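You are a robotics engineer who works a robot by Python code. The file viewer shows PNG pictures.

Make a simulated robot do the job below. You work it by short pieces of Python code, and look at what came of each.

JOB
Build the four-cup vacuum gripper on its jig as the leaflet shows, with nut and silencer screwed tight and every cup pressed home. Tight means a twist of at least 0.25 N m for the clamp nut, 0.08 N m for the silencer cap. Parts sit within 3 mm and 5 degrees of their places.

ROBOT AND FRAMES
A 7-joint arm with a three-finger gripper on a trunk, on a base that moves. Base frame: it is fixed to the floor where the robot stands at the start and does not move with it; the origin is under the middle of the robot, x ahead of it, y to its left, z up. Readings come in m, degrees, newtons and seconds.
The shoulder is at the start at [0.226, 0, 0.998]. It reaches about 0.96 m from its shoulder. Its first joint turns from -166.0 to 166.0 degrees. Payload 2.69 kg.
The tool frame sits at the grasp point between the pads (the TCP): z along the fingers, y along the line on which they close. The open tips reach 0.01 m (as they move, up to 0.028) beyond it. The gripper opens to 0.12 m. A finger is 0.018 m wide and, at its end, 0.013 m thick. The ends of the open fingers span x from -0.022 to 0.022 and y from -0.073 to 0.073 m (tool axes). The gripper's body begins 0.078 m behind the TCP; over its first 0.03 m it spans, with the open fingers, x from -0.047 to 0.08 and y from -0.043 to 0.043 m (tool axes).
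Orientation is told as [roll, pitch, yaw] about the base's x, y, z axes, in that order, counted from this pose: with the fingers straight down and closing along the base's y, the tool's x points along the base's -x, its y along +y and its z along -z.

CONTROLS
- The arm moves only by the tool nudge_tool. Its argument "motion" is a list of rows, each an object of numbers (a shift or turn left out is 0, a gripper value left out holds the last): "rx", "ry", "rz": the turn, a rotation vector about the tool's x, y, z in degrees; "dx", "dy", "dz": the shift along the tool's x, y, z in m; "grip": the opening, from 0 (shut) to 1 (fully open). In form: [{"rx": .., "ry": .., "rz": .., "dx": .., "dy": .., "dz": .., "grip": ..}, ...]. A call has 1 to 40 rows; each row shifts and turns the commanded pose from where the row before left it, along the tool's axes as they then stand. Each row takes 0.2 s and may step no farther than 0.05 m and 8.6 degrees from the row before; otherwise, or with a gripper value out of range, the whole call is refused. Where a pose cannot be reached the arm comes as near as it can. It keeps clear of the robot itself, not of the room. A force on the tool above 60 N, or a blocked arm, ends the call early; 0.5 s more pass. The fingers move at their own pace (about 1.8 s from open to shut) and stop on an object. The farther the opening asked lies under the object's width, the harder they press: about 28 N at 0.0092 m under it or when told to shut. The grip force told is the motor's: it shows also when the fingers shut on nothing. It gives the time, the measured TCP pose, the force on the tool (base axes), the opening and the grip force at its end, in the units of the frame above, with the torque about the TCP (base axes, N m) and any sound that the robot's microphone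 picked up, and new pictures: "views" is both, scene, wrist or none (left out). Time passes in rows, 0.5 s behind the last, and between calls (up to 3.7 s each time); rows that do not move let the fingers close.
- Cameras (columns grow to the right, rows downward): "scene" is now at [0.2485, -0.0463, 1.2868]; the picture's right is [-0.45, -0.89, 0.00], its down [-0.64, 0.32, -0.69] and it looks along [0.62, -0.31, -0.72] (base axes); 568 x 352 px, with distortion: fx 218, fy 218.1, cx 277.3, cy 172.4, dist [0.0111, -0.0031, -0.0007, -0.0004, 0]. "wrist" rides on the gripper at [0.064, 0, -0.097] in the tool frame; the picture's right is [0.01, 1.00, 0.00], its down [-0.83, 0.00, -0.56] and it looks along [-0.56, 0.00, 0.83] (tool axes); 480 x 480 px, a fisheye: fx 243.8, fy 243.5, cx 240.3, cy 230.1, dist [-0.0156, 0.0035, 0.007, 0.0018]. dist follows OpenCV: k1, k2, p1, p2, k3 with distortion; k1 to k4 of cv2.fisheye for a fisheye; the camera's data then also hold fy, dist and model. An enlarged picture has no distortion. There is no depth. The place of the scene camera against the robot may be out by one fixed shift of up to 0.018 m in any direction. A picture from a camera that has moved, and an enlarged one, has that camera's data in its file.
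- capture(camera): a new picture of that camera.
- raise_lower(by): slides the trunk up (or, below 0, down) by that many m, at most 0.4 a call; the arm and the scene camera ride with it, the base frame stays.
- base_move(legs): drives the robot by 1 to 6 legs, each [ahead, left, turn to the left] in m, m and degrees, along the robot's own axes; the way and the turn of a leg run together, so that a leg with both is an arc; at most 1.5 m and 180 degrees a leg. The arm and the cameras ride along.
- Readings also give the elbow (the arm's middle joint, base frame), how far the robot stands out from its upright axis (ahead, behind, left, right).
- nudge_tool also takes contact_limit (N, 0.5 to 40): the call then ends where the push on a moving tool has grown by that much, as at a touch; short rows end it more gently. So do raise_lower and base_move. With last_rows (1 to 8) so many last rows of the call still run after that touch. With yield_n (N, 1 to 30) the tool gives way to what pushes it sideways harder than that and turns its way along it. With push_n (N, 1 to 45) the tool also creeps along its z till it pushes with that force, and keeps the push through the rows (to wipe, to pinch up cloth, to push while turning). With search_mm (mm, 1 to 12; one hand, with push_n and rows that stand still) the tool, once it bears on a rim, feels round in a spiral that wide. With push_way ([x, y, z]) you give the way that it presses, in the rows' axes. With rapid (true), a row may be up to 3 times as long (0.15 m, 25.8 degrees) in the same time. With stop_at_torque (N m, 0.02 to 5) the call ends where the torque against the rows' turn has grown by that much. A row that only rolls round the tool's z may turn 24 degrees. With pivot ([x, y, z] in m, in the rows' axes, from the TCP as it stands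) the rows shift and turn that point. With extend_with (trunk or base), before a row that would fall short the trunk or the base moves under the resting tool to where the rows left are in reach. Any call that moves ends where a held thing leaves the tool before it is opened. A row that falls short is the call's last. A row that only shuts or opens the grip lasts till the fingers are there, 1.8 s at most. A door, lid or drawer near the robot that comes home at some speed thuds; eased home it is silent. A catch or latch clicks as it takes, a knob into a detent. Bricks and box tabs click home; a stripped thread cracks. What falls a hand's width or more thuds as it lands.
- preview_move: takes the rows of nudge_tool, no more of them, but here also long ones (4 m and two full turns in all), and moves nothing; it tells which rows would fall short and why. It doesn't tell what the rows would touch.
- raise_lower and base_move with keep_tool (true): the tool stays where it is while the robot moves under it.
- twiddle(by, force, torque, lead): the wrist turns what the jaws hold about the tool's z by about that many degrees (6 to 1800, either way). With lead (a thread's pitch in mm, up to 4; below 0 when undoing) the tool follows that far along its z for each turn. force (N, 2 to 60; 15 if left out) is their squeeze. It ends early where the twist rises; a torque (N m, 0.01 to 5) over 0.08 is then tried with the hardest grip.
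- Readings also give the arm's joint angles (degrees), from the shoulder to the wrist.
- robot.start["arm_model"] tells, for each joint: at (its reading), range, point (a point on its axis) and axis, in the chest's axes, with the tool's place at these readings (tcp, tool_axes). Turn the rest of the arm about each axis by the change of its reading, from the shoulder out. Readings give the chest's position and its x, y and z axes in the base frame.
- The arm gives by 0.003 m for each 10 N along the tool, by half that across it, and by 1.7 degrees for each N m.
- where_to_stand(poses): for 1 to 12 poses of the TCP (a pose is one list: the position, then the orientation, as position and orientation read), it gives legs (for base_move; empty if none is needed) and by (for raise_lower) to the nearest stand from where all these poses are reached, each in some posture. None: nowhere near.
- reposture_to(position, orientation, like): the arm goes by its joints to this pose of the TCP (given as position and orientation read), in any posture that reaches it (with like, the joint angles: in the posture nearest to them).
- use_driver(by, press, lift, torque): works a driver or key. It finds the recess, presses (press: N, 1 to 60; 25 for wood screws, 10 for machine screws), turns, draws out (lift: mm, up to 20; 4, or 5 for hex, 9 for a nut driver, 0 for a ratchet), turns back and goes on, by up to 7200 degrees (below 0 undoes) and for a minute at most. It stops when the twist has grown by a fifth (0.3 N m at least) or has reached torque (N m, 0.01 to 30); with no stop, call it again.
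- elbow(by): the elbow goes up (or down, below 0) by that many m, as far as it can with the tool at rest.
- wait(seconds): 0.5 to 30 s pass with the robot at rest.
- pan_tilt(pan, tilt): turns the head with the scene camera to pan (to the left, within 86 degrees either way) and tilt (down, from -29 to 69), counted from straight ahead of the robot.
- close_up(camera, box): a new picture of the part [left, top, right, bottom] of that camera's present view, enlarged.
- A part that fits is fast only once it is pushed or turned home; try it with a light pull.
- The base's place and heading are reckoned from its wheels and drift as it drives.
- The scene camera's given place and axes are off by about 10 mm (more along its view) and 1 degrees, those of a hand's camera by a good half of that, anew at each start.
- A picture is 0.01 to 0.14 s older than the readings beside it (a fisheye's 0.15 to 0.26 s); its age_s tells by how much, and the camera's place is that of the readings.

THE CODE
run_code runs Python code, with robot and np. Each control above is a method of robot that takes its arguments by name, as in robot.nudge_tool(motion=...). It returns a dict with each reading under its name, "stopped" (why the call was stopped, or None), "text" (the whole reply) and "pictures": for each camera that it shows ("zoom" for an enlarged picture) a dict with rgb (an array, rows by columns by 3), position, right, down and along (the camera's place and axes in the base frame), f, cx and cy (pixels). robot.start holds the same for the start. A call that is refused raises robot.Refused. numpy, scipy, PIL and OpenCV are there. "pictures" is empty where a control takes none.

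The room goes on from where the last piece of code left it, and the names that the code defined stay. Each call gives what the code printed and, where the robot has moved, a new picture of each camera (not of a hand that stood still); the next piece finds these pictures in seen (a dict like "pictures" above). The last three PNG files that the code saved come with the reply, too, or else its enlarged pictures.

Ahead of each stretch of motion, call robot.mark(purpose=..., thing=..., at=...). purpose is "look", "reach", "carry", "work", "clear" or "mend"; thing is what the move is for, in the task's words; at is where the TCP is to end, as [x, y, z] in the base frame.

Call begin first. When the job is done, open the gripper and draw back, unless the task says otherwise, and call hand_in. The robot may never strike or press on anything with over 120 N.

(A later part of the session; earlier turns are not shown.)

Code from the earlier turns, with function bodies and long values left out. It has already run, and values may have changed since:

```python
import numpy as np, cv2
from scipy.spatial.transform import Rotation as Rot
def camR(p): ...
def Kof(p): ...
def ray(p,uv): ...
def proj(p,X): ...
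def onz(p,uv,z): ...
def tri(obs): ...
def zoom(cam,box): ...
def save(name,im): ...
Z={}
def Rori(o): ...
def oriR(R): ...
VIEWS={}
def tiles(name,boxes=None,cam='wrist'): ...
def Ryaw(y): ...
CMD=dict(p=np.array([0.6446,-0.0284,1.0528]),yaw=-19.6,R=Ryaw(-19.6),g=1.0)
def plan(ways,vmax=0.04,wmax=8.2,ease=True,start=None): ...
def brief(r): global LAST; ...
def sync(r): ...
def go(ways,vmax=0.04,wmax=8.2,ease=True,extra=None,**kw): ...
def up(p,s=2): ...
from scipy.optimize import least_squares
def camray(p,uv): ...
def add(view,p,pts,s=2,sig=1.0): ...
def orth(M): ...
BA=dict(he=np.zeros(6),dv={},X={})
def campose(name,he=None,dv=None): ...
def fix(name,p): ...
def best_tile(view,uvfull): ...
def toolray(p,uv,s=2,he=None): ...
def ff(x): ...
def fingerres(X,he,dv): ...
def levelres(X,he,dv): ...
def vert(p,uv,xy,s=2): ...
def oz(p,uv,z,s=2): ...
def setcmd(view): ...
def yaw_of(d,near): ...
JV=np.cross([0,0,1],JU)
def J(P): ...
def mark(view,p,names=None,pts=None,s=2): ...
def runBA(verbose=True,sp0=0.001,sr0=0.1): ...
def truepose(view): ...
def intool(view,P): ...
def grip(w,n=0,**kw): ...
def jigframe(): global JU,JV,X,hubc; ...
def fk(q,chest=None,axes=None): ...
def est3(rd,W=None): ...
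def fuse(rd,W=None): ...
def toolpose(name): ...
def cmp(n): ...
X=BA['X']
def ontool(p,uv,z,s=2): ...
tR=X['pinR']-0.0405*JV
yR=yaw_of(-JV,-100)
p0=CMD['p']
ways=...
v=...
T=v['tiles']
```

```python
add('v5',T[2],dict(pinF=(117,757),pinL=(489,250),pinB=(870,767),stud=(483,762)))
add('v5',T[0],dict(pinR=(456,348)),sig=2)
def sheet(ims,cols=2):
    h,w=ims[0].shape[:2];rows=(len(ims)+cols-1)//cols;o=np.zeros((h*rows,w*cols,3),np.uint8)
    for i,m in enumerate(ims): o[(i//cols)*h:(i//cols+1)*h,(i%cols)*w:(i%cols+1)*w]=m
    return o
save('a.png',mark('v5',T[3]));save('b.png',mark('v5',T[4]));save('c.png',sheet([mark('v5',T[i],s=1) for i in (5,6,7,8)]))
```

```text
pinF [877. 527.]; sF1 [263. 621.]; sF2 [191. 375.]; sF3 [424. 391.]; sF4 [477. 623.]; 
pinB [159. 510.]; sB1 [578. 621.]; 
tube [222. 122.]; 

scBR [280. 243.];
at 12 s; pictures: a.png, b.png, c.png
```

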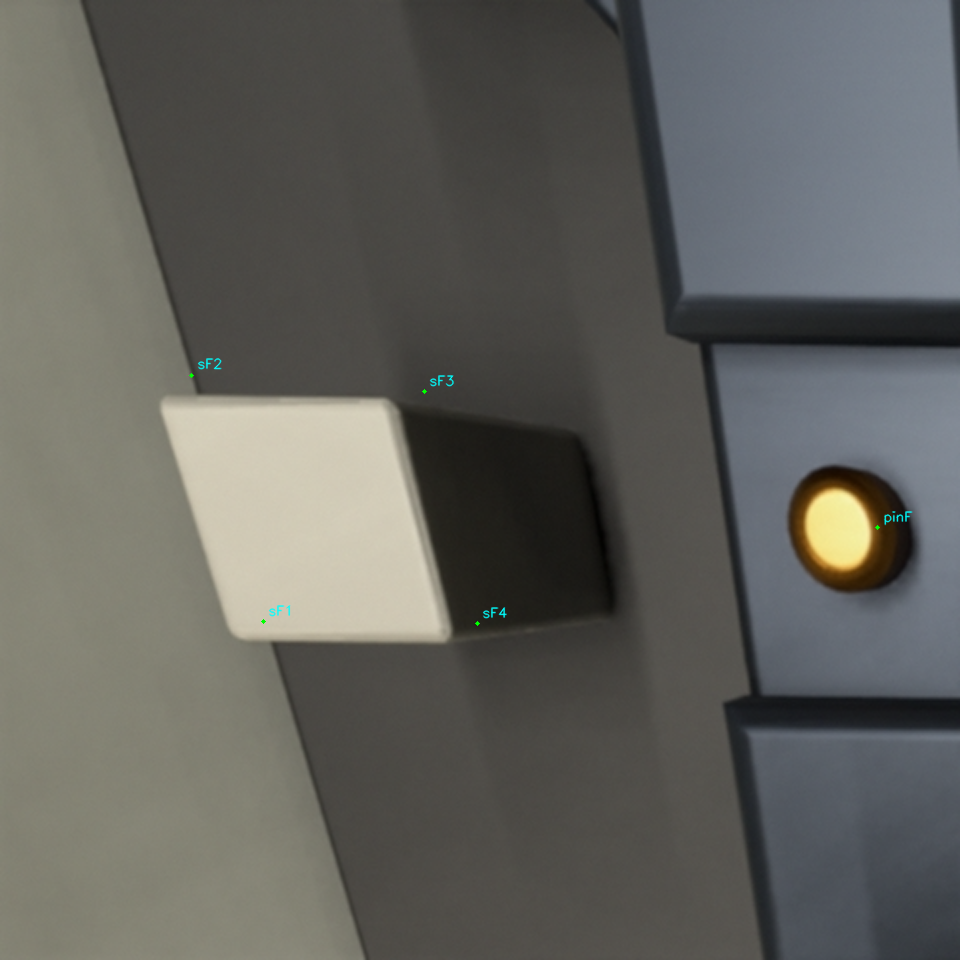

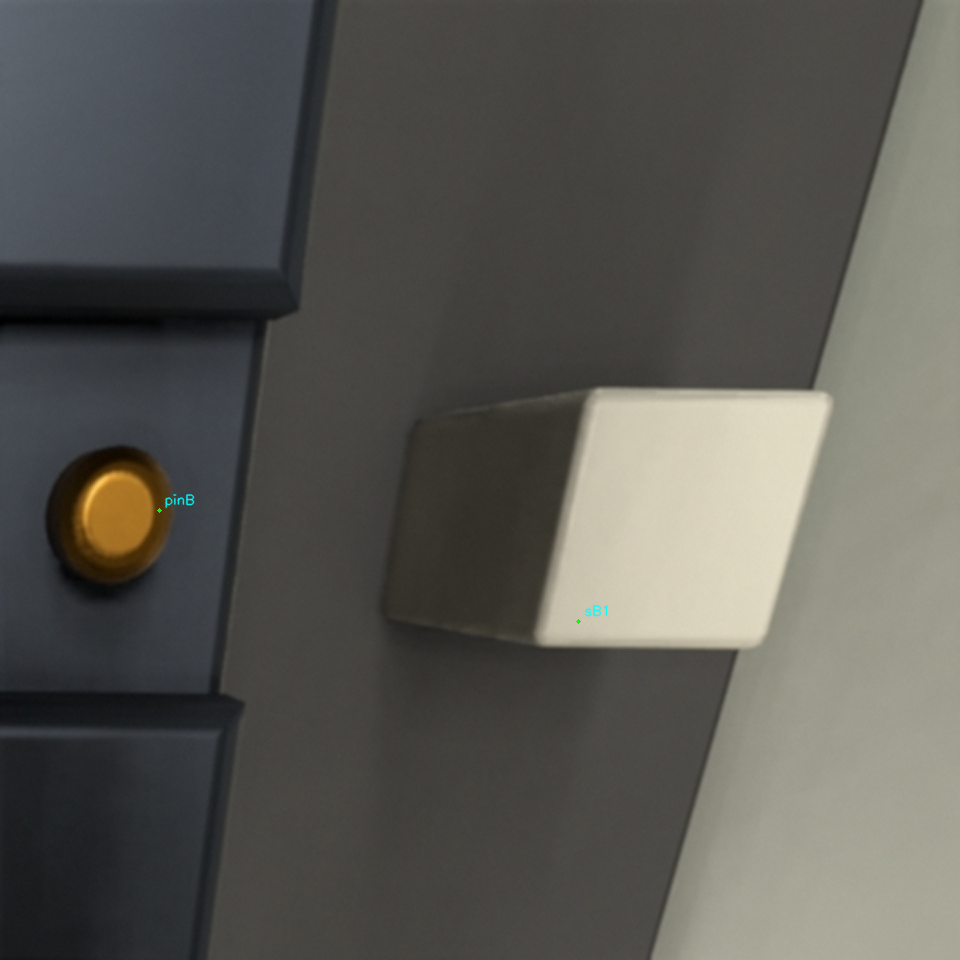

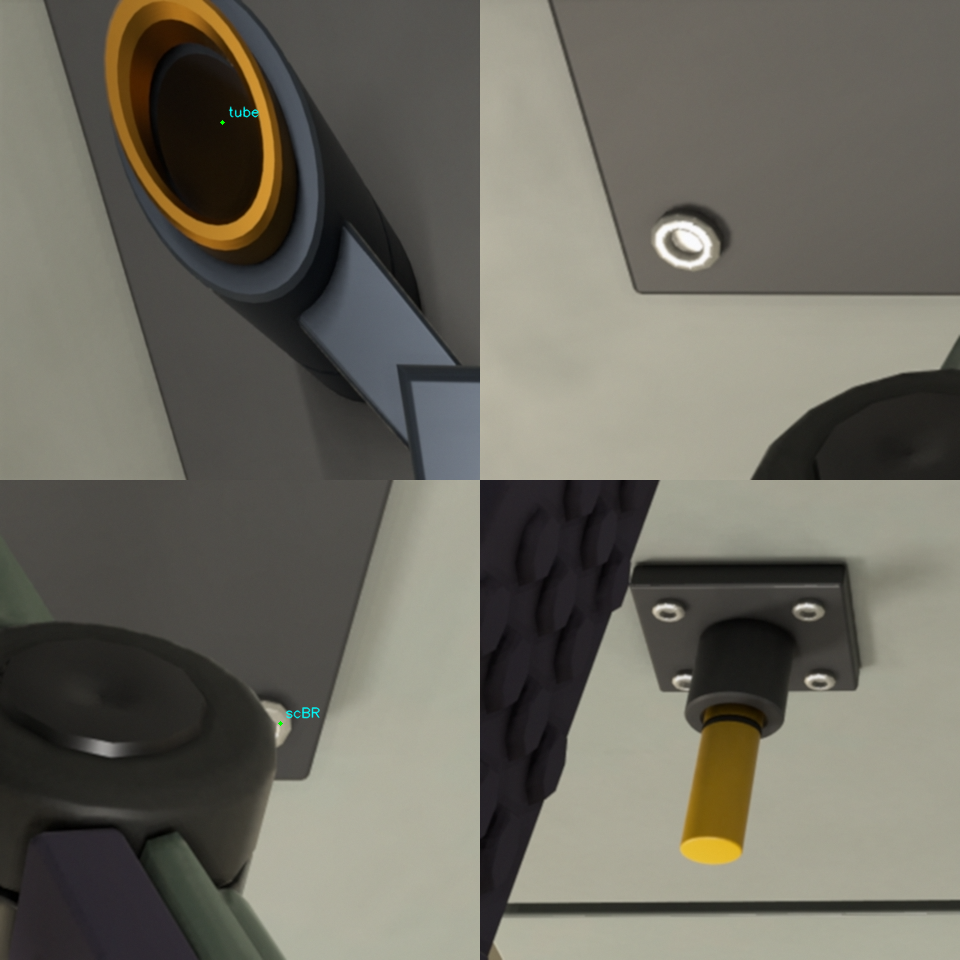

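```python
add('v5',T[3],dict(sF1=(237,639),sF2=(162,401),sF3=(390,402),sF4=(449,640)),sig=1.5)
add('v5',T[4],dict(sB1=(538,644),sB2=(594,390),sB3=(831,395),sB4=(760,646)),sig=1.5)
add('v5',T[5],dict(tube=(193,112)),s=1,sig=2)
add('v5',T[6],dict(scFR=(206,241)),s=1)
add('v5',T[8],dict(yeltop=(231,370),ysc1=(188,131),ysc2=(328,130),ysc3=(339,201)),s=1)
add('v2',VIEWS['v2']['tiles'][4],dict(scFR=(4,283),sB2=(757,649),sB3=(809,683),sB4=(768,693)),sig=1.5)
runBA(['l2hole','l2tip','pinF','pinB','pinL','pinR','stud','tube','sL1','scFL','scFR','scBL','scBR'],sp0=0.0006,sr0=0.07)
jigframe();cmp('v5')
for k in ['pinF','pinB','pinL','pinR','stud','tube','sF1','sF2','sF3','sF4','sB1','sB2','sB3','sB4']: print(k,J(X[k]),intool('v5',X[k]))
p,R=truepose('v5');print('slot dir in tool',R.T@JV, np.degrees(np.arctan2((R.T@JV)[1],(R.T@JV)[0])))
print(ontool(T[0],(488,438),0.0195))
q=fix('v5',T[2]);print('pin dia',np.linalg.norm(oz(q,(422,255),X['pinL'][2]-0.0015)-oz(q,(561,255),X['pinL'][2]-0.0015)),'slot',np.linalg.norm(oz(q,(321,546),0.854)-oz(q,(677,553),0.854)),'stud',np.linalg.norm(oz(q,(408,762),0.8825)-oz(q,(562,762),0.8825)),'boss',np.linalg.norm(oz(q,(306,762),0.857)-oz(q,(682,762),0.857)))
```

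```text
rms 0.41 he mm [-1.38  1.13  9.88] +- [0.38 0.32 0.51] deg [-0.487  0.681  0.031] +- [0.108 0.086 0.112]
  v1 [-0.3   0.34  0.16] [ 0.016 -0.001  0.   ]
  v2 [-0.02  0.33  0.26] [-0.047  0.04   0.028]
  v3b [ 0.34 -0.57 -0.09] [-0.015  0.009  0.007]
  v4 [-0.13  0.11 -0.04] [ 0.005  0.008 -0.001]
  v5 [ 0.09  0.04 -0.05] [-0.006 -0.013 -0.009]
  outliers []
   l2hole [ 0.8555 -0.1388  0.8118] [0.8 0.8 0.8]
   l2tip [ 0.8087 -0.0735  0.825 ] [0.7 0.6 0.7]
   pinF [ 0.6155 -0.3413  0.8576] [0.6 0.6 0.8]
   pinB [ 0.661  -0.3563  0.8575] [0.6 0.7 0.8]
   pinL [ 0.6457 -0.326   0.8575] [0.5 0.6 0.8]
   pinR [ 0.6307 -0.3719  0.8575] [0.6 0.7 0.8]
   stud [ 0.6381 -0.3488  0.8842] [0.6 0.7 0.8]
   tube [ 0.6036 -0.2788  0.8554] [0.5 0.6 0.8]
   sL1 [ 0.6496 -0.2914  0.849 ] [0.6 0.8 0.8]
   scFL [ 0.5932 -0.2116  0.8111] [0.5 0.7 0.9]
   scFR [ 0.5211 -0.4314  0.8111] [0.8 0.8 0.9]
   scBL [ 0.7563 -0.2656  0.8111] [0.7 0.9 0.9]
   scBR [ 0.6834 -0.4858  0.8111] [0.9 1.5 0.9]
v5 [ 0.6201 -0.4105  0.8991] [   0.18    0.   -107.9 ] (array([-0.1,  0.1,  0.3]), array([ 0.02,  0.07, -0.  ])) (array([0.1, 0.1, 0.4]), array([-0.04, -0.02,  0.02])) (array([-0.5, -0.4, -0.9]), array([0.08, 0.01, 0.  ]))
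pinF [-0.024   0.0001  0.8576] [ 0.0645 -0.0258  0.0414]
pinB [0.024  0.0001 0.8575] [0.0642 0.0222 0.0416]
pinL [-0.0001  0.0241  0.8575] [ 0.0883 -0.0017  0.0416]
pinR [ 0.0001 -0.0242  0.8575] [ 0.04   -0.0018  0.0416]
stud [-0.0001  0.      0.8842] [ 0.0643 -0.0018  0.0149]
tube [-0.0549  0.0556  0.8554] [ 0.1203 -0.0563  0.0435]
sF1 [-0.0751 -0.0079  0.8489] [ 0.0569 -0.077   0.05  ]
sF2 [-0.075   0.0076  0.8489] [ 0.0724 -0.0768  0.0499]
sF3 [-0.0582  0.0076  0.849 ] [ 0.0723 -0.0599  0.0499]
sF4 [-0.0581 -0.0078  0.8489] [ 0.0569 -0.0599  0.05  ]
sB1 [ 0.0585 -0.0077  0.8488] [0.0561 0.0566 0.0505]
sB2 [0.0583 0.0078 0.8489] [0.0717 0.0565 0.0503]
sB3 [0.0753 0.0078 0.849 ] [0.0715 0.0735 0.0504]
sB4 [ 0.0755 -0.0077  0.8489] [0.056  0.0736 0.0504]
slot dir in tool [1.     0.0074 0.0001] 0.4216801807553933
[0.0406 0.     0.0195]
pin dia 0.007882690464904883 slot 0.02204070061107379 stud 0.007912799049847666 boss 0.024062116052964697
at 12 s; pictures: none, as the robot has not moved
```

```python
def place_pose(target,yaw,off):
    """TCP position that puts tool point off at target"""
    return np.array(target)-Ryaw(yaw)@np.array(off)
def delta_go(view,pos,yaw,via=None,**kw):
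    """shift the command by (wanted - measured) so that steady errors cancel"""
    p,R=truepose(view);y=oriR(R)[2];y+=360*round((CMD['yaw']-y)/360)
    d=np.array(pos)-p;print('delta mm',(d*1e3).round(2),'yaw',round(yaw-y,2))
    ways=[]
    if via is not None: ways.append((CMD['p']+[d[0],d[1],d[2]*via],CMD['yaw']+yaw-y,None))
    ways.append((CMD['p']+d,CMD['yaw']+yaw-y,None))
    return go(ways,**kw)
yR=yaw_of(-JV,-100)
ZS=0.849
HOLE=np.array([0.0405,-0.0001,0.0300])
tgt=place_pose([X['pinR'][0],X['pinR'][1],0.860],yR,HOLE)
r=delta_go('v5',tgt,yR,vmax=0.004,extra=[{},{}])
v=tiles('v6',[[194,108,276,190],[150,10,315,160],[85,65,195,125],[275,65,385,125]]);T=v['tiles']
save('a.png',mark('v6',T[0]));save('b.png',mark('v6',T[1]))
```

```text
delta mm [-1.98  0.12 -9.11] yaw -0.42
t 13.6 stop None pos [0.621, -0.4089, 0.8899] ori [0.1, 0.2, -108.3] F [-0.9, -1.9, 1.2] T [0.06, -0.04, 0.03] open 0.022 gf 28.0
   q [91.8, 100.0, -76.3, 116.1, -74.7, 97.4, -64.7] elbow [0.2632, -0.4199, 1.069] cmd [ 0.6184 -0.4104  0.8889] -108.44 chest z 0.9965
    {'mean force': [-0.28, -1.1, 1.17], "joints allow a turn about the tool's z of": [110.0, -110.0]}
pinR [459. 431.]; 
pinF [283. 660.]; pinR [499. 884.]; pinL [489. 374.]; pinB [705. 661.]; stud [487. 664.]; sF4 [ 36. 732.]; sB1 [955. 734.];
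at 14 s; pictures: scene, wrist, a.png, b.png
```

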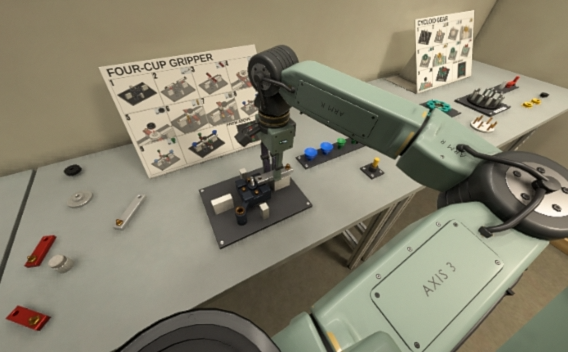

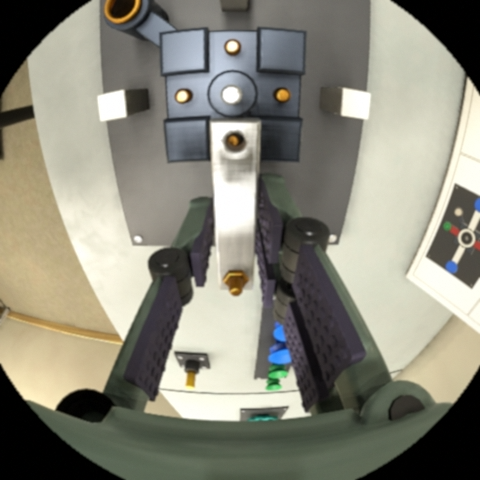

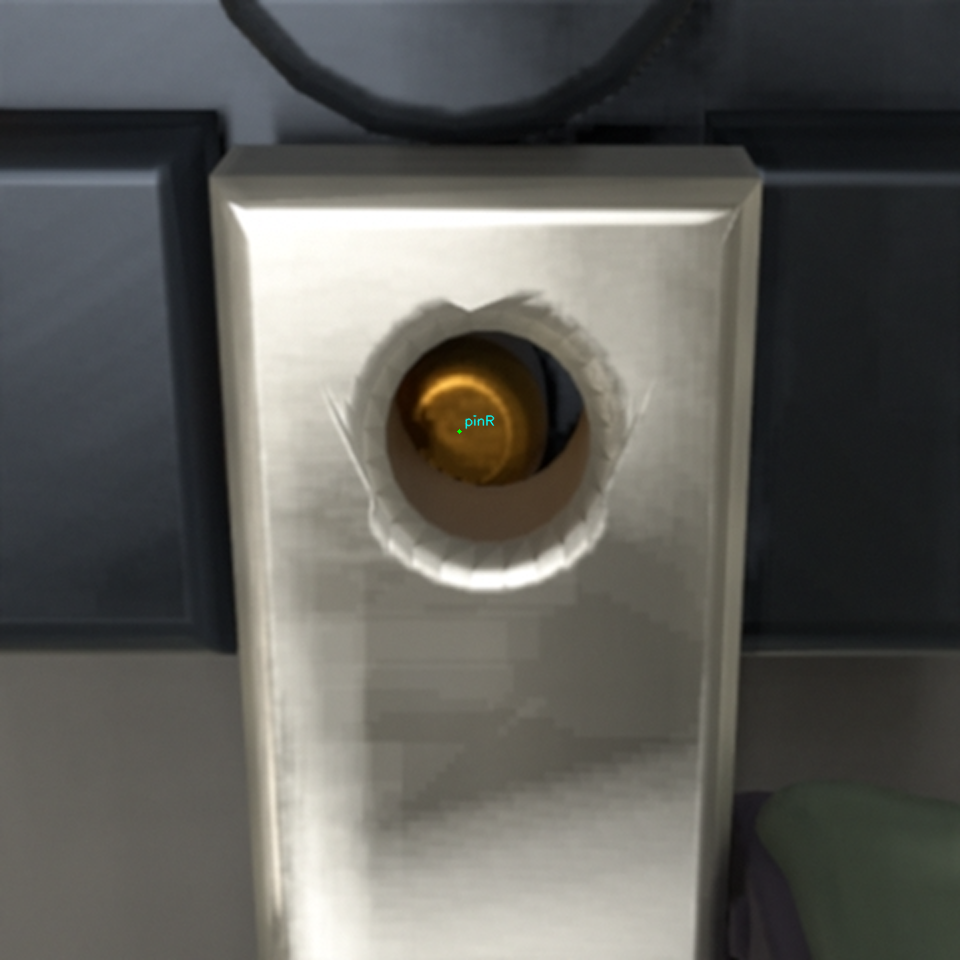

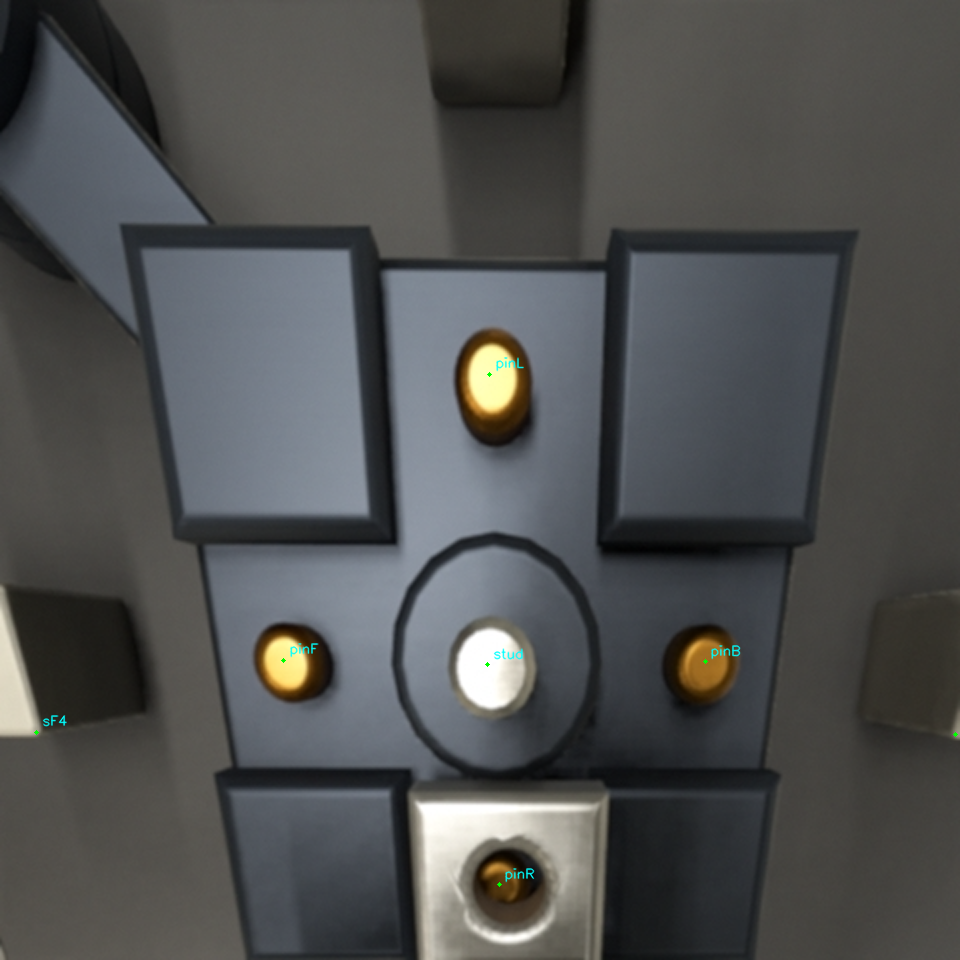

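```python
add('v6',T[1],dict(pinF=(285,662),pinL=(493,378),pinB=(706,665),stud=(492,668)))
add('v6',T[0],dict(pinR=(462,428)),sig=2)
save('a.png',mark('v6',T[2]));save('b.png',mark('v6',T[3]))
Z['s6']=zoom('scene',[235,150,305,200]);save('c.png',up(Z['s6']))
```

```text
pinF [860. 602.]; sF1 [290. 710.]; sF2 [214. 484.]; sF3 [431. 485.]; sF4 [492. 709.]; 
pinB [ 64. 590.]; sB1 [460. 705.]; sB2 [513. 468.]; sB3 [739. 470.]; sB4 [669. 706.];
at 14 s; pictures: a.png, b.png, c.png
```

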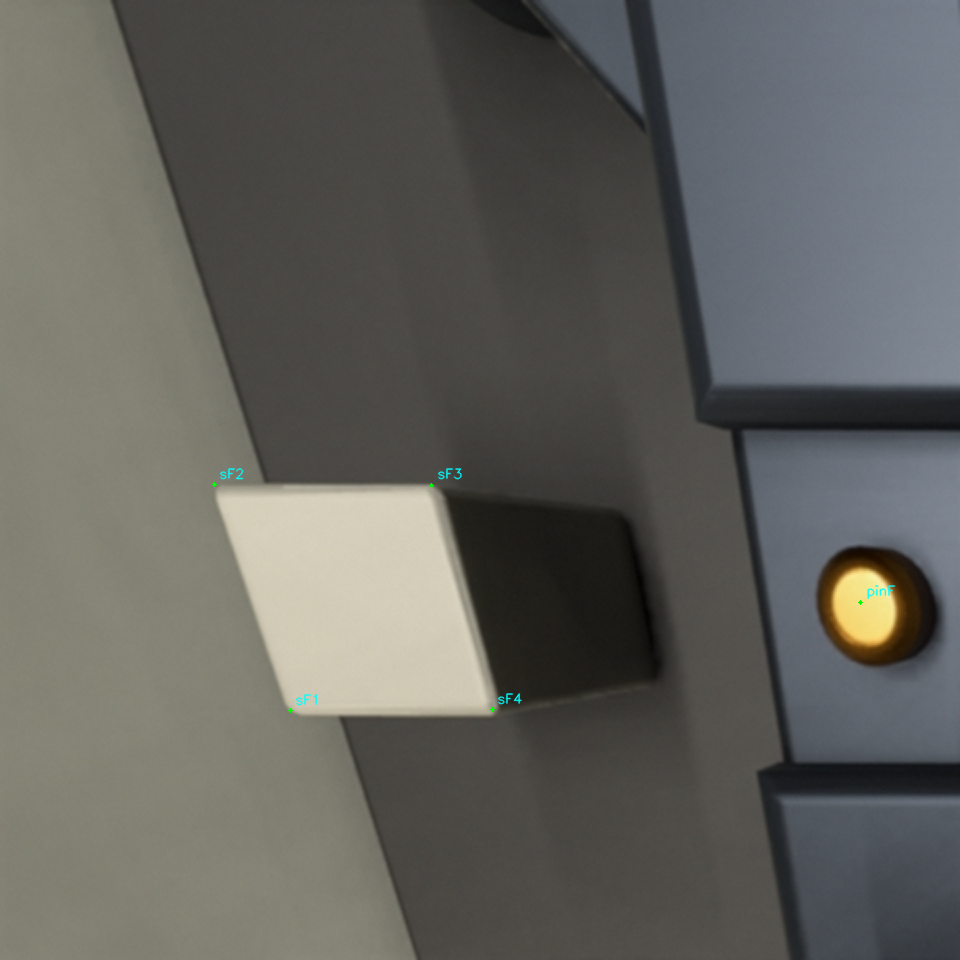

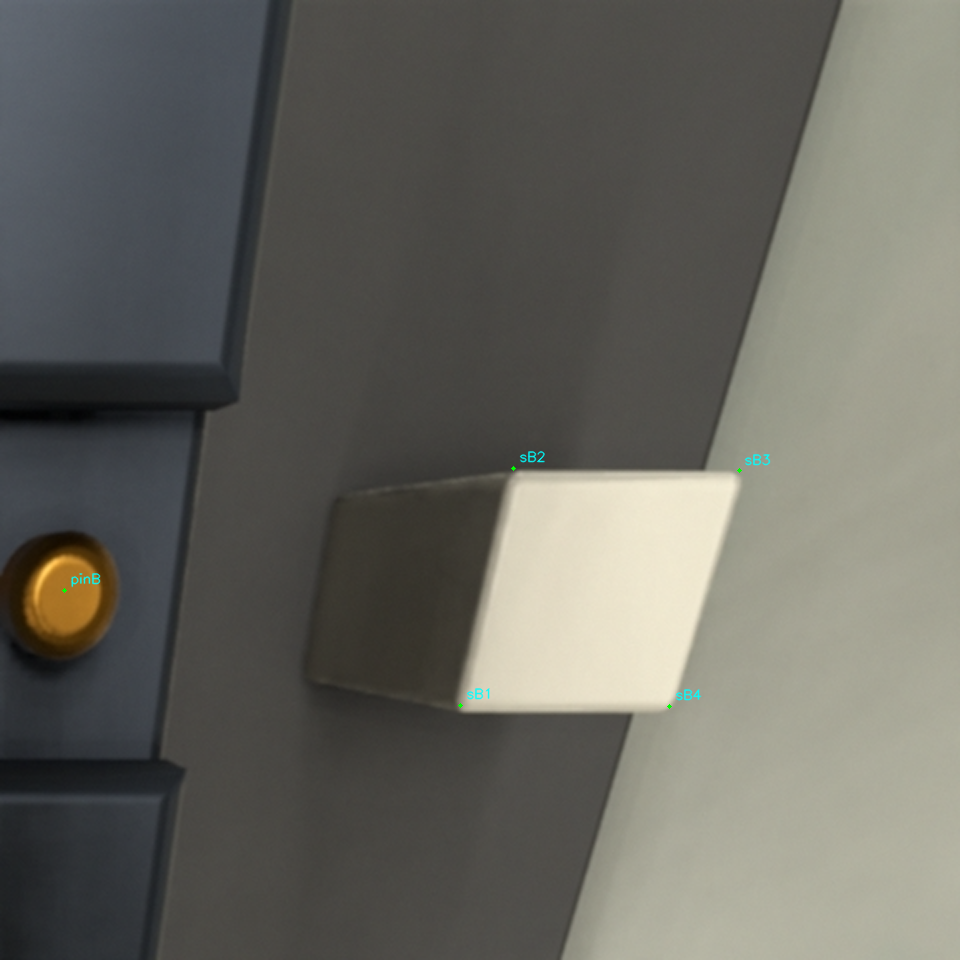

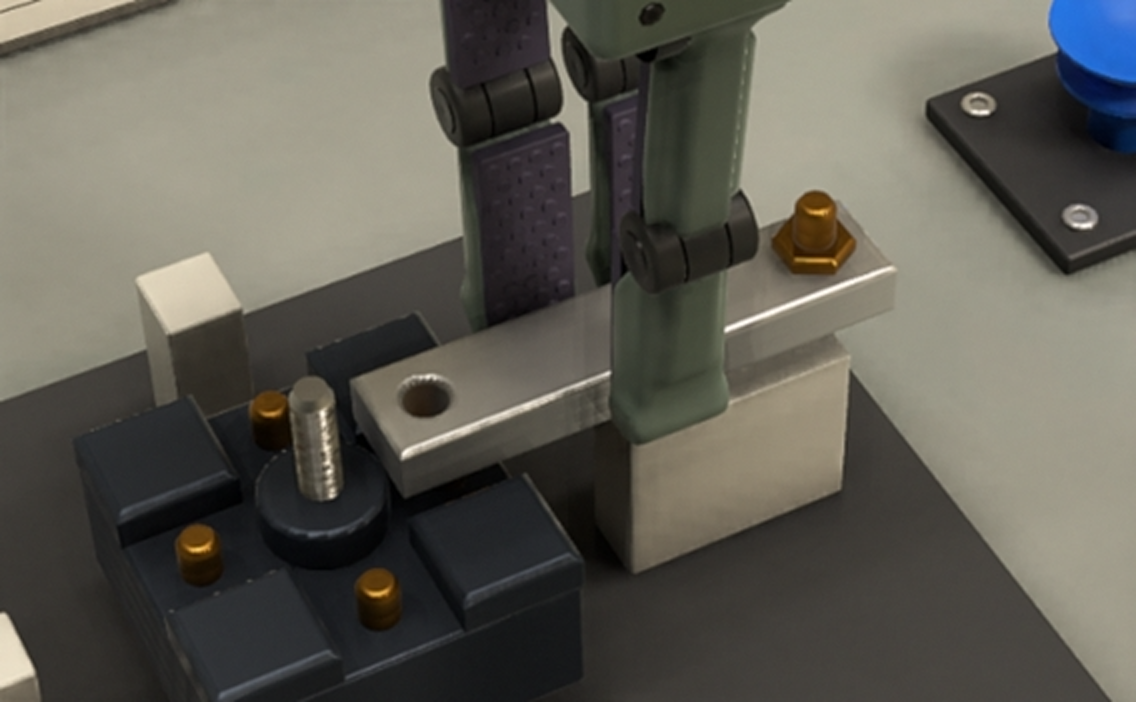

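```python
add('v6',T[2],dict(sF1=(294,714),sF2=(216,489),sF3=(434,489),sF4=(495,714)),sig=1.5)
add('v6',T[3],dict(sB1=(460,709),sB2=(515,473),sB3=(740,476),sB4=(668,710)),sig=1.5)
runBA(['pinR'],sp0=0.0006,sr0=0.07);jigframe();cmp('v6')
print(intool('v6',X['pinR']),'hole',ontool(T[0],(488,438),0.0195))
SC=dict(d=np.zeros(6),obs=[])
def sfix(p,d=None):
    d=SC['d'] if d is None else d;q=dict(p);Rm=Rot.from_rotvec(d[3:]).as_matrix()
    q.update(position=p['position']+d[:3],right=Rm@p['right'],down=Rm@p['down'],along=Rm@p['along']);return q
def sfit(obs):
    def f(d): return np.r_[np.concatenate([proj(sfix(p,d),BA['X'][k])-((np.array(uv)+.5)/2-.5) for p,k,uv in obs]),d[:3]/0.015,d[3:]/0.02]
    s=least_squares(f,np.zeros(6),x_scale=0.001);SC['d']=s.x;print('scene',(s.x[:3]*1e3).round(1),np.degrees(s.x[3:]).round(2),s.fun[:-6].round(1))
Z['s6b']=zoom('scene',[190,160,320,255])
p=Z['s6']
SC['obs']=[(p,'pinL',(197,537)),(p,'pinF',(377,582)),(p,'pinB',(269,403)),(p,'stud',(310,391)),(p,'sB3',(137,274)),(p,'sB4',(207,254)),(p,'sB1',(242,308)),(p,'sB2',(171,333))]
sfit(SC['obs'])
def smark(p,names=None,pts=None,s=2):
    im=up(p,s).copy();q=sfix(p)
    items=[(k,BA['X'][k]) for k in (BA['X'] if names is None and pts is None else (names or []))]+list((pts or {}).items())
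    for k,P in items:
        u=(proj(q,P)+.5)*s-.5
        if 0<=u[0]<im.shape[1] and 0<=u[1]<im.shape[0]:
            cv2.circle(im,(int(round(u[0])),int(round(u[1]))),2,(0,255,0),-1);cv2.putText(im,k,(int(u[0])+6,int(u[1])-6),0,0.45,(0,255,255),1,cv2.LINE_AA);print(k,u.round(0),end='; ')
    print();return im
pp,RR=truepose('v6')
pts={n:pp+RR@np.array(o) for n,o in dict(h=(0.0405,0,0.0195),ct=(0.0505,-0.011,0.0195),cb=(0.0505,-0.011,0.0295),cb12=(0.0505,-0.011,0.0315),et=(-0.052,-0.011,0.0195),eb=(-0.052,-0.011,0.0295),tip=(-0.04,0,0.0063),ft=(0.009,-0.024,0.028)).items()}
save('a.png',smark(Z['s6'],pts=pts));save('b.png',smark(Z['s6b']))
```

```text
rms 0.41 he mm [-1.37  1.1   9.88] +- [0.38 0.31 0.51] deg [-0.497  0.682  0.022] +- [0.103 0.085 0.099]
  v1 [-0.3   0.29  0.21] [0.013 0.001 0.001]
  v2 [-0.02  0.33  0.29] [-0.048  0.044  0.028]
  v3b [ 0.34 -0.56 -0.09] [-0.017  0.01   0.007]
  v4 [-0.13  0.12 -0.05] [ 0.004  0.008 -0.   ]
  v5 [ 0.16 -0.11 -0.1 ] [-0.     0.006 -0.018]
  v6 [-0.07  0.18  0.  ] [-0.008 -0.025  0.008]
  outliers []
   pinR [ 0.6308 -0.3719  0.8574] [0.5 0.6 0.7]
v6 [ 0.6199 -0.4086  0.8893] [   0.15    0.25 -108.36] (array([ 1.1, -0.3,  0.6]), array([-0.03,  0.06,  0.06])) (array([ 0.4, -0. , -0.4]), array([ 0.02, -0.01, -0.03])) (array([-1.6, -0.4,  0.1]), array([ 0.01,  0.05, -0.04]))
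[ 0.0381 -0.0013  0.032 ] hole [0.0406 0.     0.0195]
scene [-21.7   3.2  -7. ] [-0.6   0.28 -0.13] [ 0.6  0.3 -0.8 -0.3  0.4  0.6  0.4  0.1 -0.2  1.6  1.2 -1.1 -0.  -0.9 -1.5 -0.3]
h [424. 398.]; ct [399. 458.]; cb [401. 494.]; cb12 [402. 502.]; et [892. 273.]; eb [889. 309.]; tip [812. 206.]; ft [638. 458.]; 
pinF [577. 233.]; pinR [612. 161.]; pinL [484. 210.]; pinB [521. 139.]; stud [543. 132.]; tube [456. 369.]; sF1 [667. 350.]; sF2 [623. 369.]; sF3 [601. 330.]; sF4 [643. 312.]; sL1 [399. 277.]; sL4 [382. 246.]; sB1 [507.  88.]; sR2 [707. 159.]; sR3 [690. 129.]; scBR [728.  25.]; scBL [179. 221.]; scFL [324. 602.]; sL2 [259. 332.]; sL3 [246. 299.]; sL2b [284. 398.]; sL3b [268. 365.]; sB2 [468. 101.]; sB3 [451.  72.]; sB4 [489.  59.]; scFR [951. 318.];
at 14 s; pictures: a.png, b.png
```

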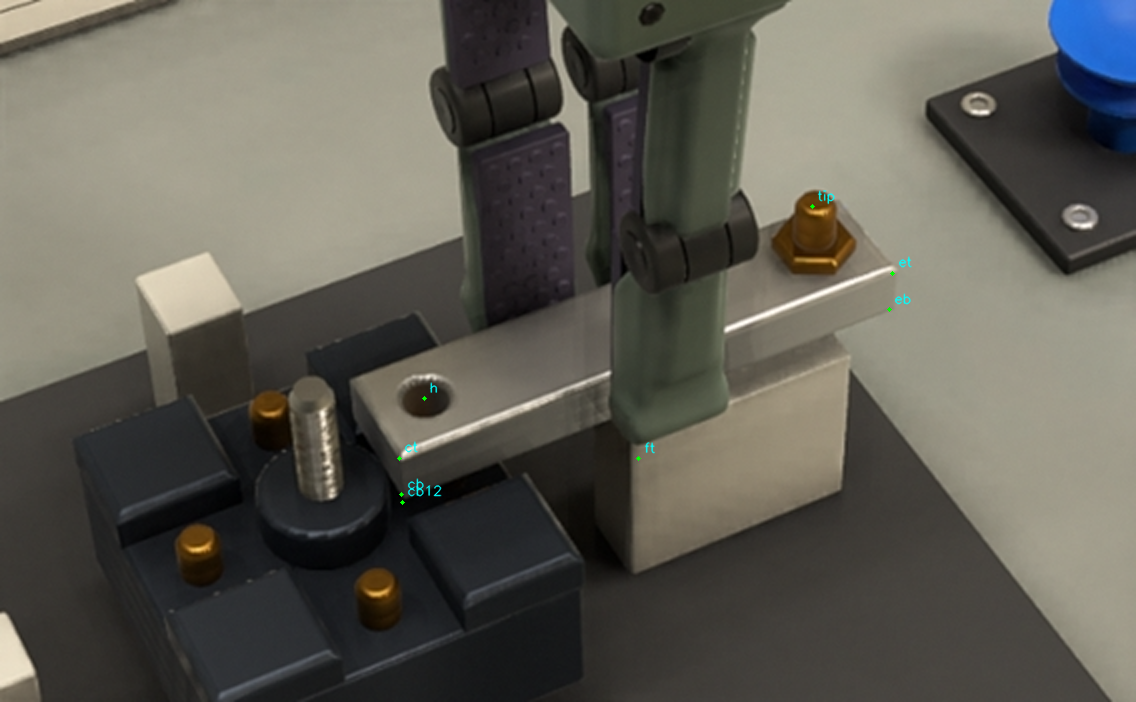

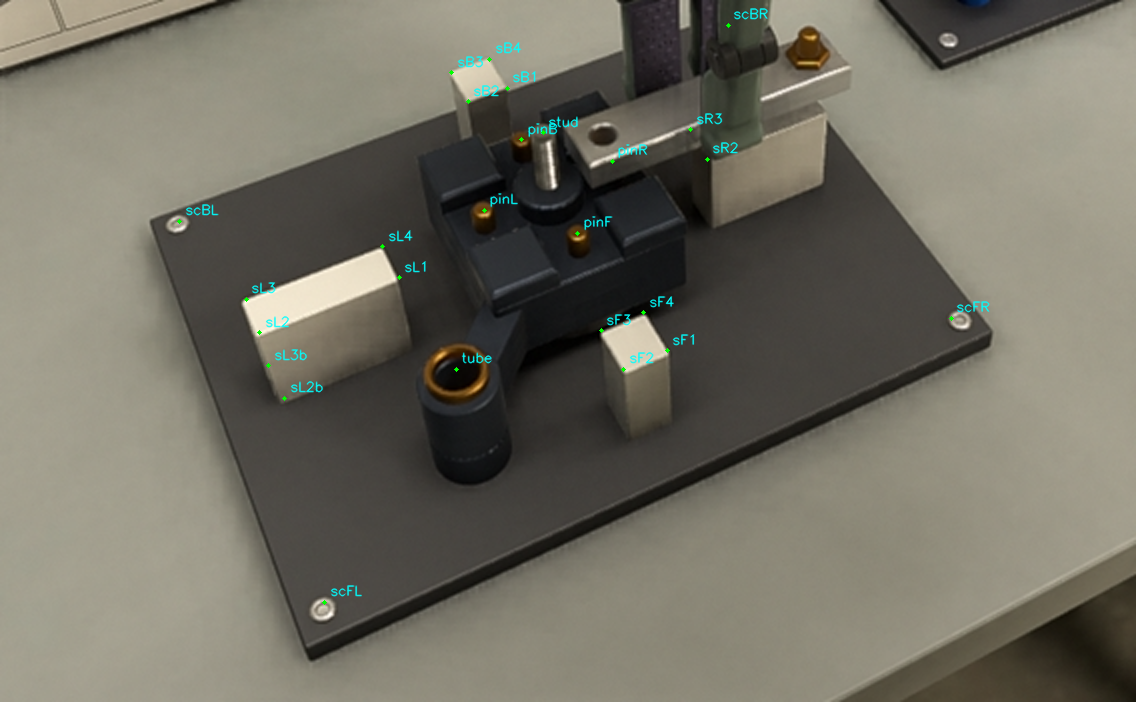

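```python
p=Z['s6b']
SC['obs']+=[(p,'scBL',(177,223)),(p,'scFL',(322,608)),(p,'scFR',(960,319)),(p,'tube',(456,369)),(p,'sL2',(258,334)),(p,'sF2',(622,371))]
sfit(SC['obs'])
HOLE=np.array([0.0405,-0.0001,0.0295]);yR=yaw_of(-JV,-100)
tgt=place_pose([X['pinR'][0],X['pinR'][1],0.8583],yR,HOLE)
r=delta_go('v6',tgt,yR,via=0.0,vmax=0.002,ease=False,extra=[{},{}])
v=tiles('v7',[[194,108,276,190],[150,10,315,160]]);T=v['tiles']
save('a.png',mark('v7',T[0]));save('b.png',mark('v7',T[1]));print(toolpose('v7')[0],oriR(toolpose('v7')[1]),intool('v7',X['pinR']))
```

```text
scene [-22.   -0.  -14.4] [-0.54 -0.23 -0.06] [ 0.2  0.8 -0.2 -0.   0.6  0.6  0.3 -0.8 -0.2  1.7  1.5 -1.2  0.3 -1.  -1.5 -0.2  0.2  0.1 -0.  -0.3 -1.5 -0.3 -0.6  0.9 -1.   0.2  1.2 -0.3]
delta mm [-1.74 -1.81 -1.5 ] yaw 0.05
t 14.7 stop None pos [0.6173, -0.4111, 0.8878] ori [0.1, 0.1, -108.3] F [-0.6, 1.5, -0.2] T [0.04, 0.0, -0.02] open 0.022 gf 27.9
   q [92.3, 99.8, -76.4, 116.2, -75.0, 97.4, -65.2] elbow [0.2601, -0.4182, 1.0657] cmd [ 0.6167 -0.4122  0.8874] -108.39 chest z 0.9964
    {'mean force': [0.34, 0.25, -0.51], "joints allow a turn about the tool's z of": [110.0, -110.0]}
pinR [502. 355.]; 
pinF [294. 623.]; pinR [514. 857.]; pinL [510. 320.]; pinB [730. 625.]; stud [511. 617.]; sF4 [ 38. 701.]; 
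[ 0.617  -0.4115  0.8876] [   0.1482    0.1593 -108.3616] [0.0418 0.0006 0.0303]
at 15 s; pictures: scene, wrist, a.png, b.png
```

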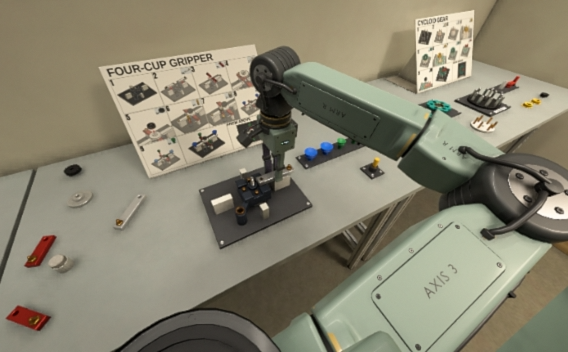

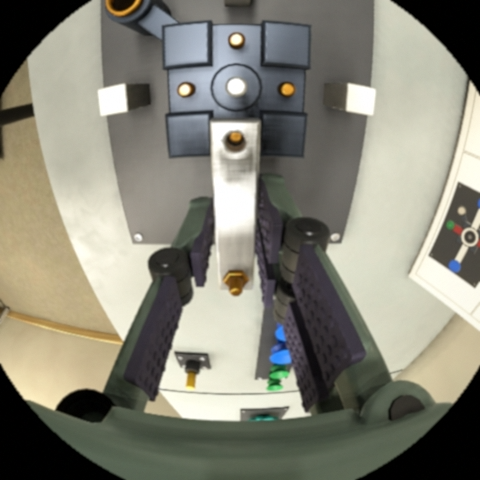

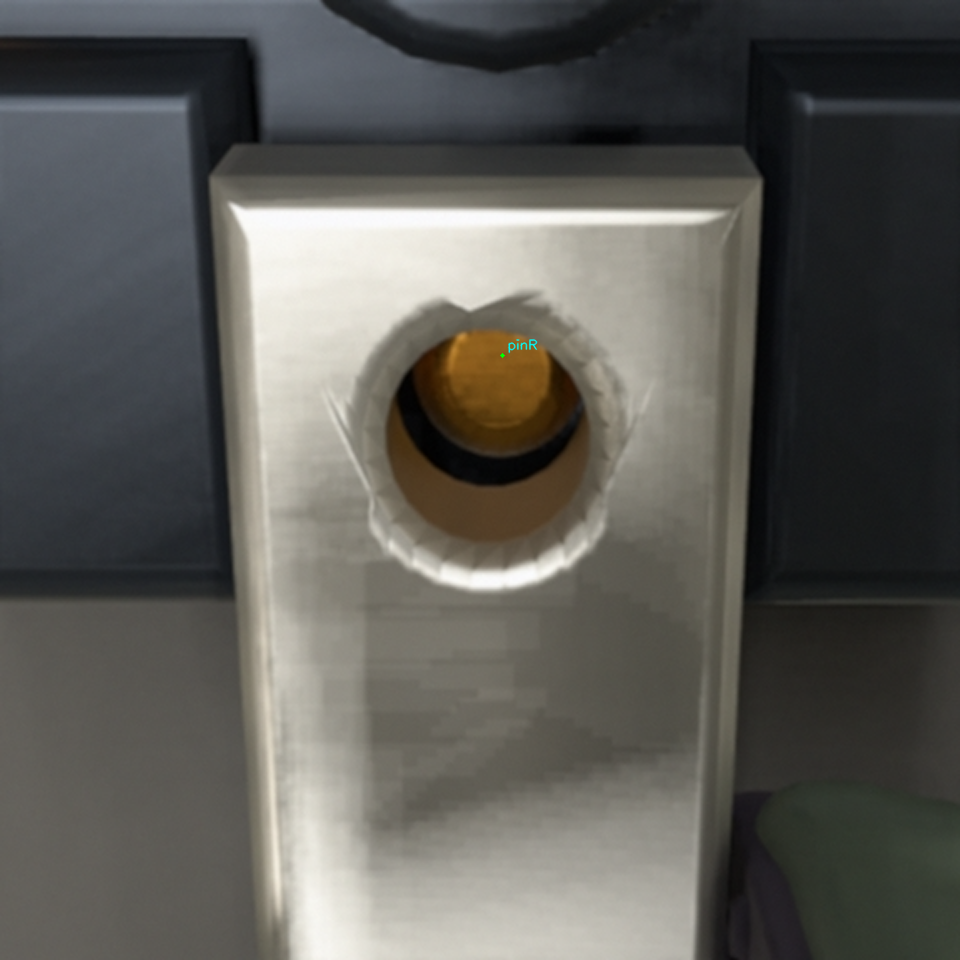

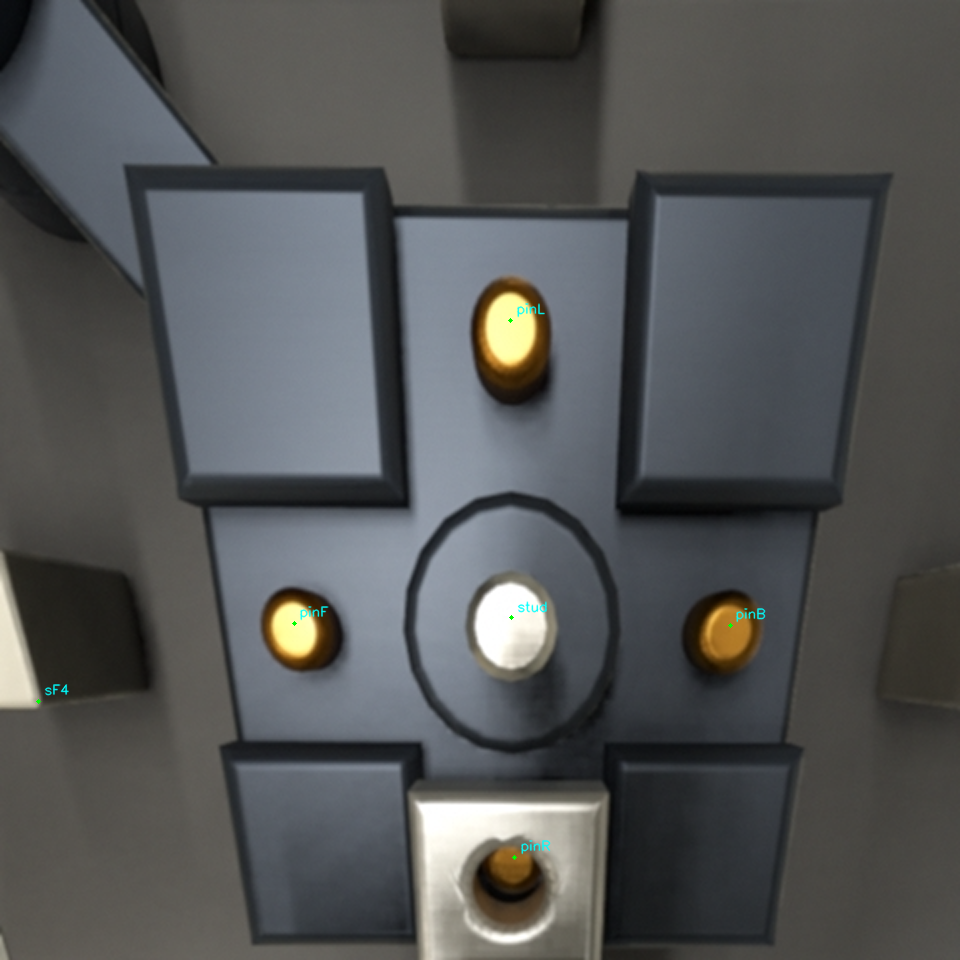

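```python
p=CMD['p']+CMD['R']@np.array([0.0003,0.0002,0])
r=go([((p[0],p[1],p[2]-0.0105),CMD['yaw'],None)],vmax=0.002,ease=False,contact_limit=4,extra=[{},{}])
print(r['text'])
v=tiles('v8',[[194,108,276,190]]);T=v['tiles']
save('a.png',mark('v8',T[0]));Z['s8']=zoom('scene',[235,150,305,200]);save('b.png',up(Z['s8']));print(toolpose('v8')[0],oriR(toolpose('v8')[1]),intool('v8',X['pinR']))
```

```text
t 16.3 stop stopped in row 5: the force on the tool changed by as much as was asked; the commanded pose now lies on the row's line, as far along as the tool got pos [0.6193, -0.4108, 0.8814] ori [0.0, 0.3, -108.3] F [1.9, 4.0, -1.4] T [0.08, -0.02, -0.01] open 0.022 gf 28.0
   q [92.2, 99.4, -77.2, 116.4, -75.5, 97.0, -65.1] elbow [0.2604, -0.4182, 1.0639] cmd [ 0.6193 -0.4108  0.8814] -108.3 chest z 0.9964
    {"joints allow a turn about the tool's z of": [120.0, -110.0], 'stopped in row 5': "the force on the tool changed by as much as was asked; the commanded pose now lies on the row's line, as far along as the tool got"}
clock: 16.3
position: [0.6193, -0.4108, 0.8814]
orientation: [0.0, 0.3, -108.3]
ft_force: [1.9, 4.0, -1.4]
ft_torque: [0.08, -0.02, -0.01]
opening: 0.022
grip_force: 28.0
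joint angles: [92.2, 99.4, -77.2, 116.4, -75.5, 97.0, -65.1]
elbow: [0.2604, -0.4182, 1.0639]
joints allow a turn about the tool's z of: [120.0, -110.0]
trunk travel left (down, up): [-0.574, 0.039]
robot x, y, heading: [0.1449, -0.0045, -19.7]
stands out: [0.63, 0.306, 0.306, 0.424]
chest position: [0.2657, -0.0448, 0.9964]
chest axes: [[0.9419, -0.336, -0.0001], [0.336, 0.9419, -0.0001], [0.0002, 0.0001, 1.0]]
head pan, tilt: [-26.6, 46.0]
stopped in row 5: the force on the tool changed by as much as was asked; the commanded pose now lies on the row's line, as far along as the tool got
pinR [485. 406.]; 
[ 0.618  -0.411   0.8808] [  -0.0299    0.2999 -108.3172] [ 0.0411 -0.0002  0.0235]
at 16 s; pictures: scene, wrist, a.png, b.png
```

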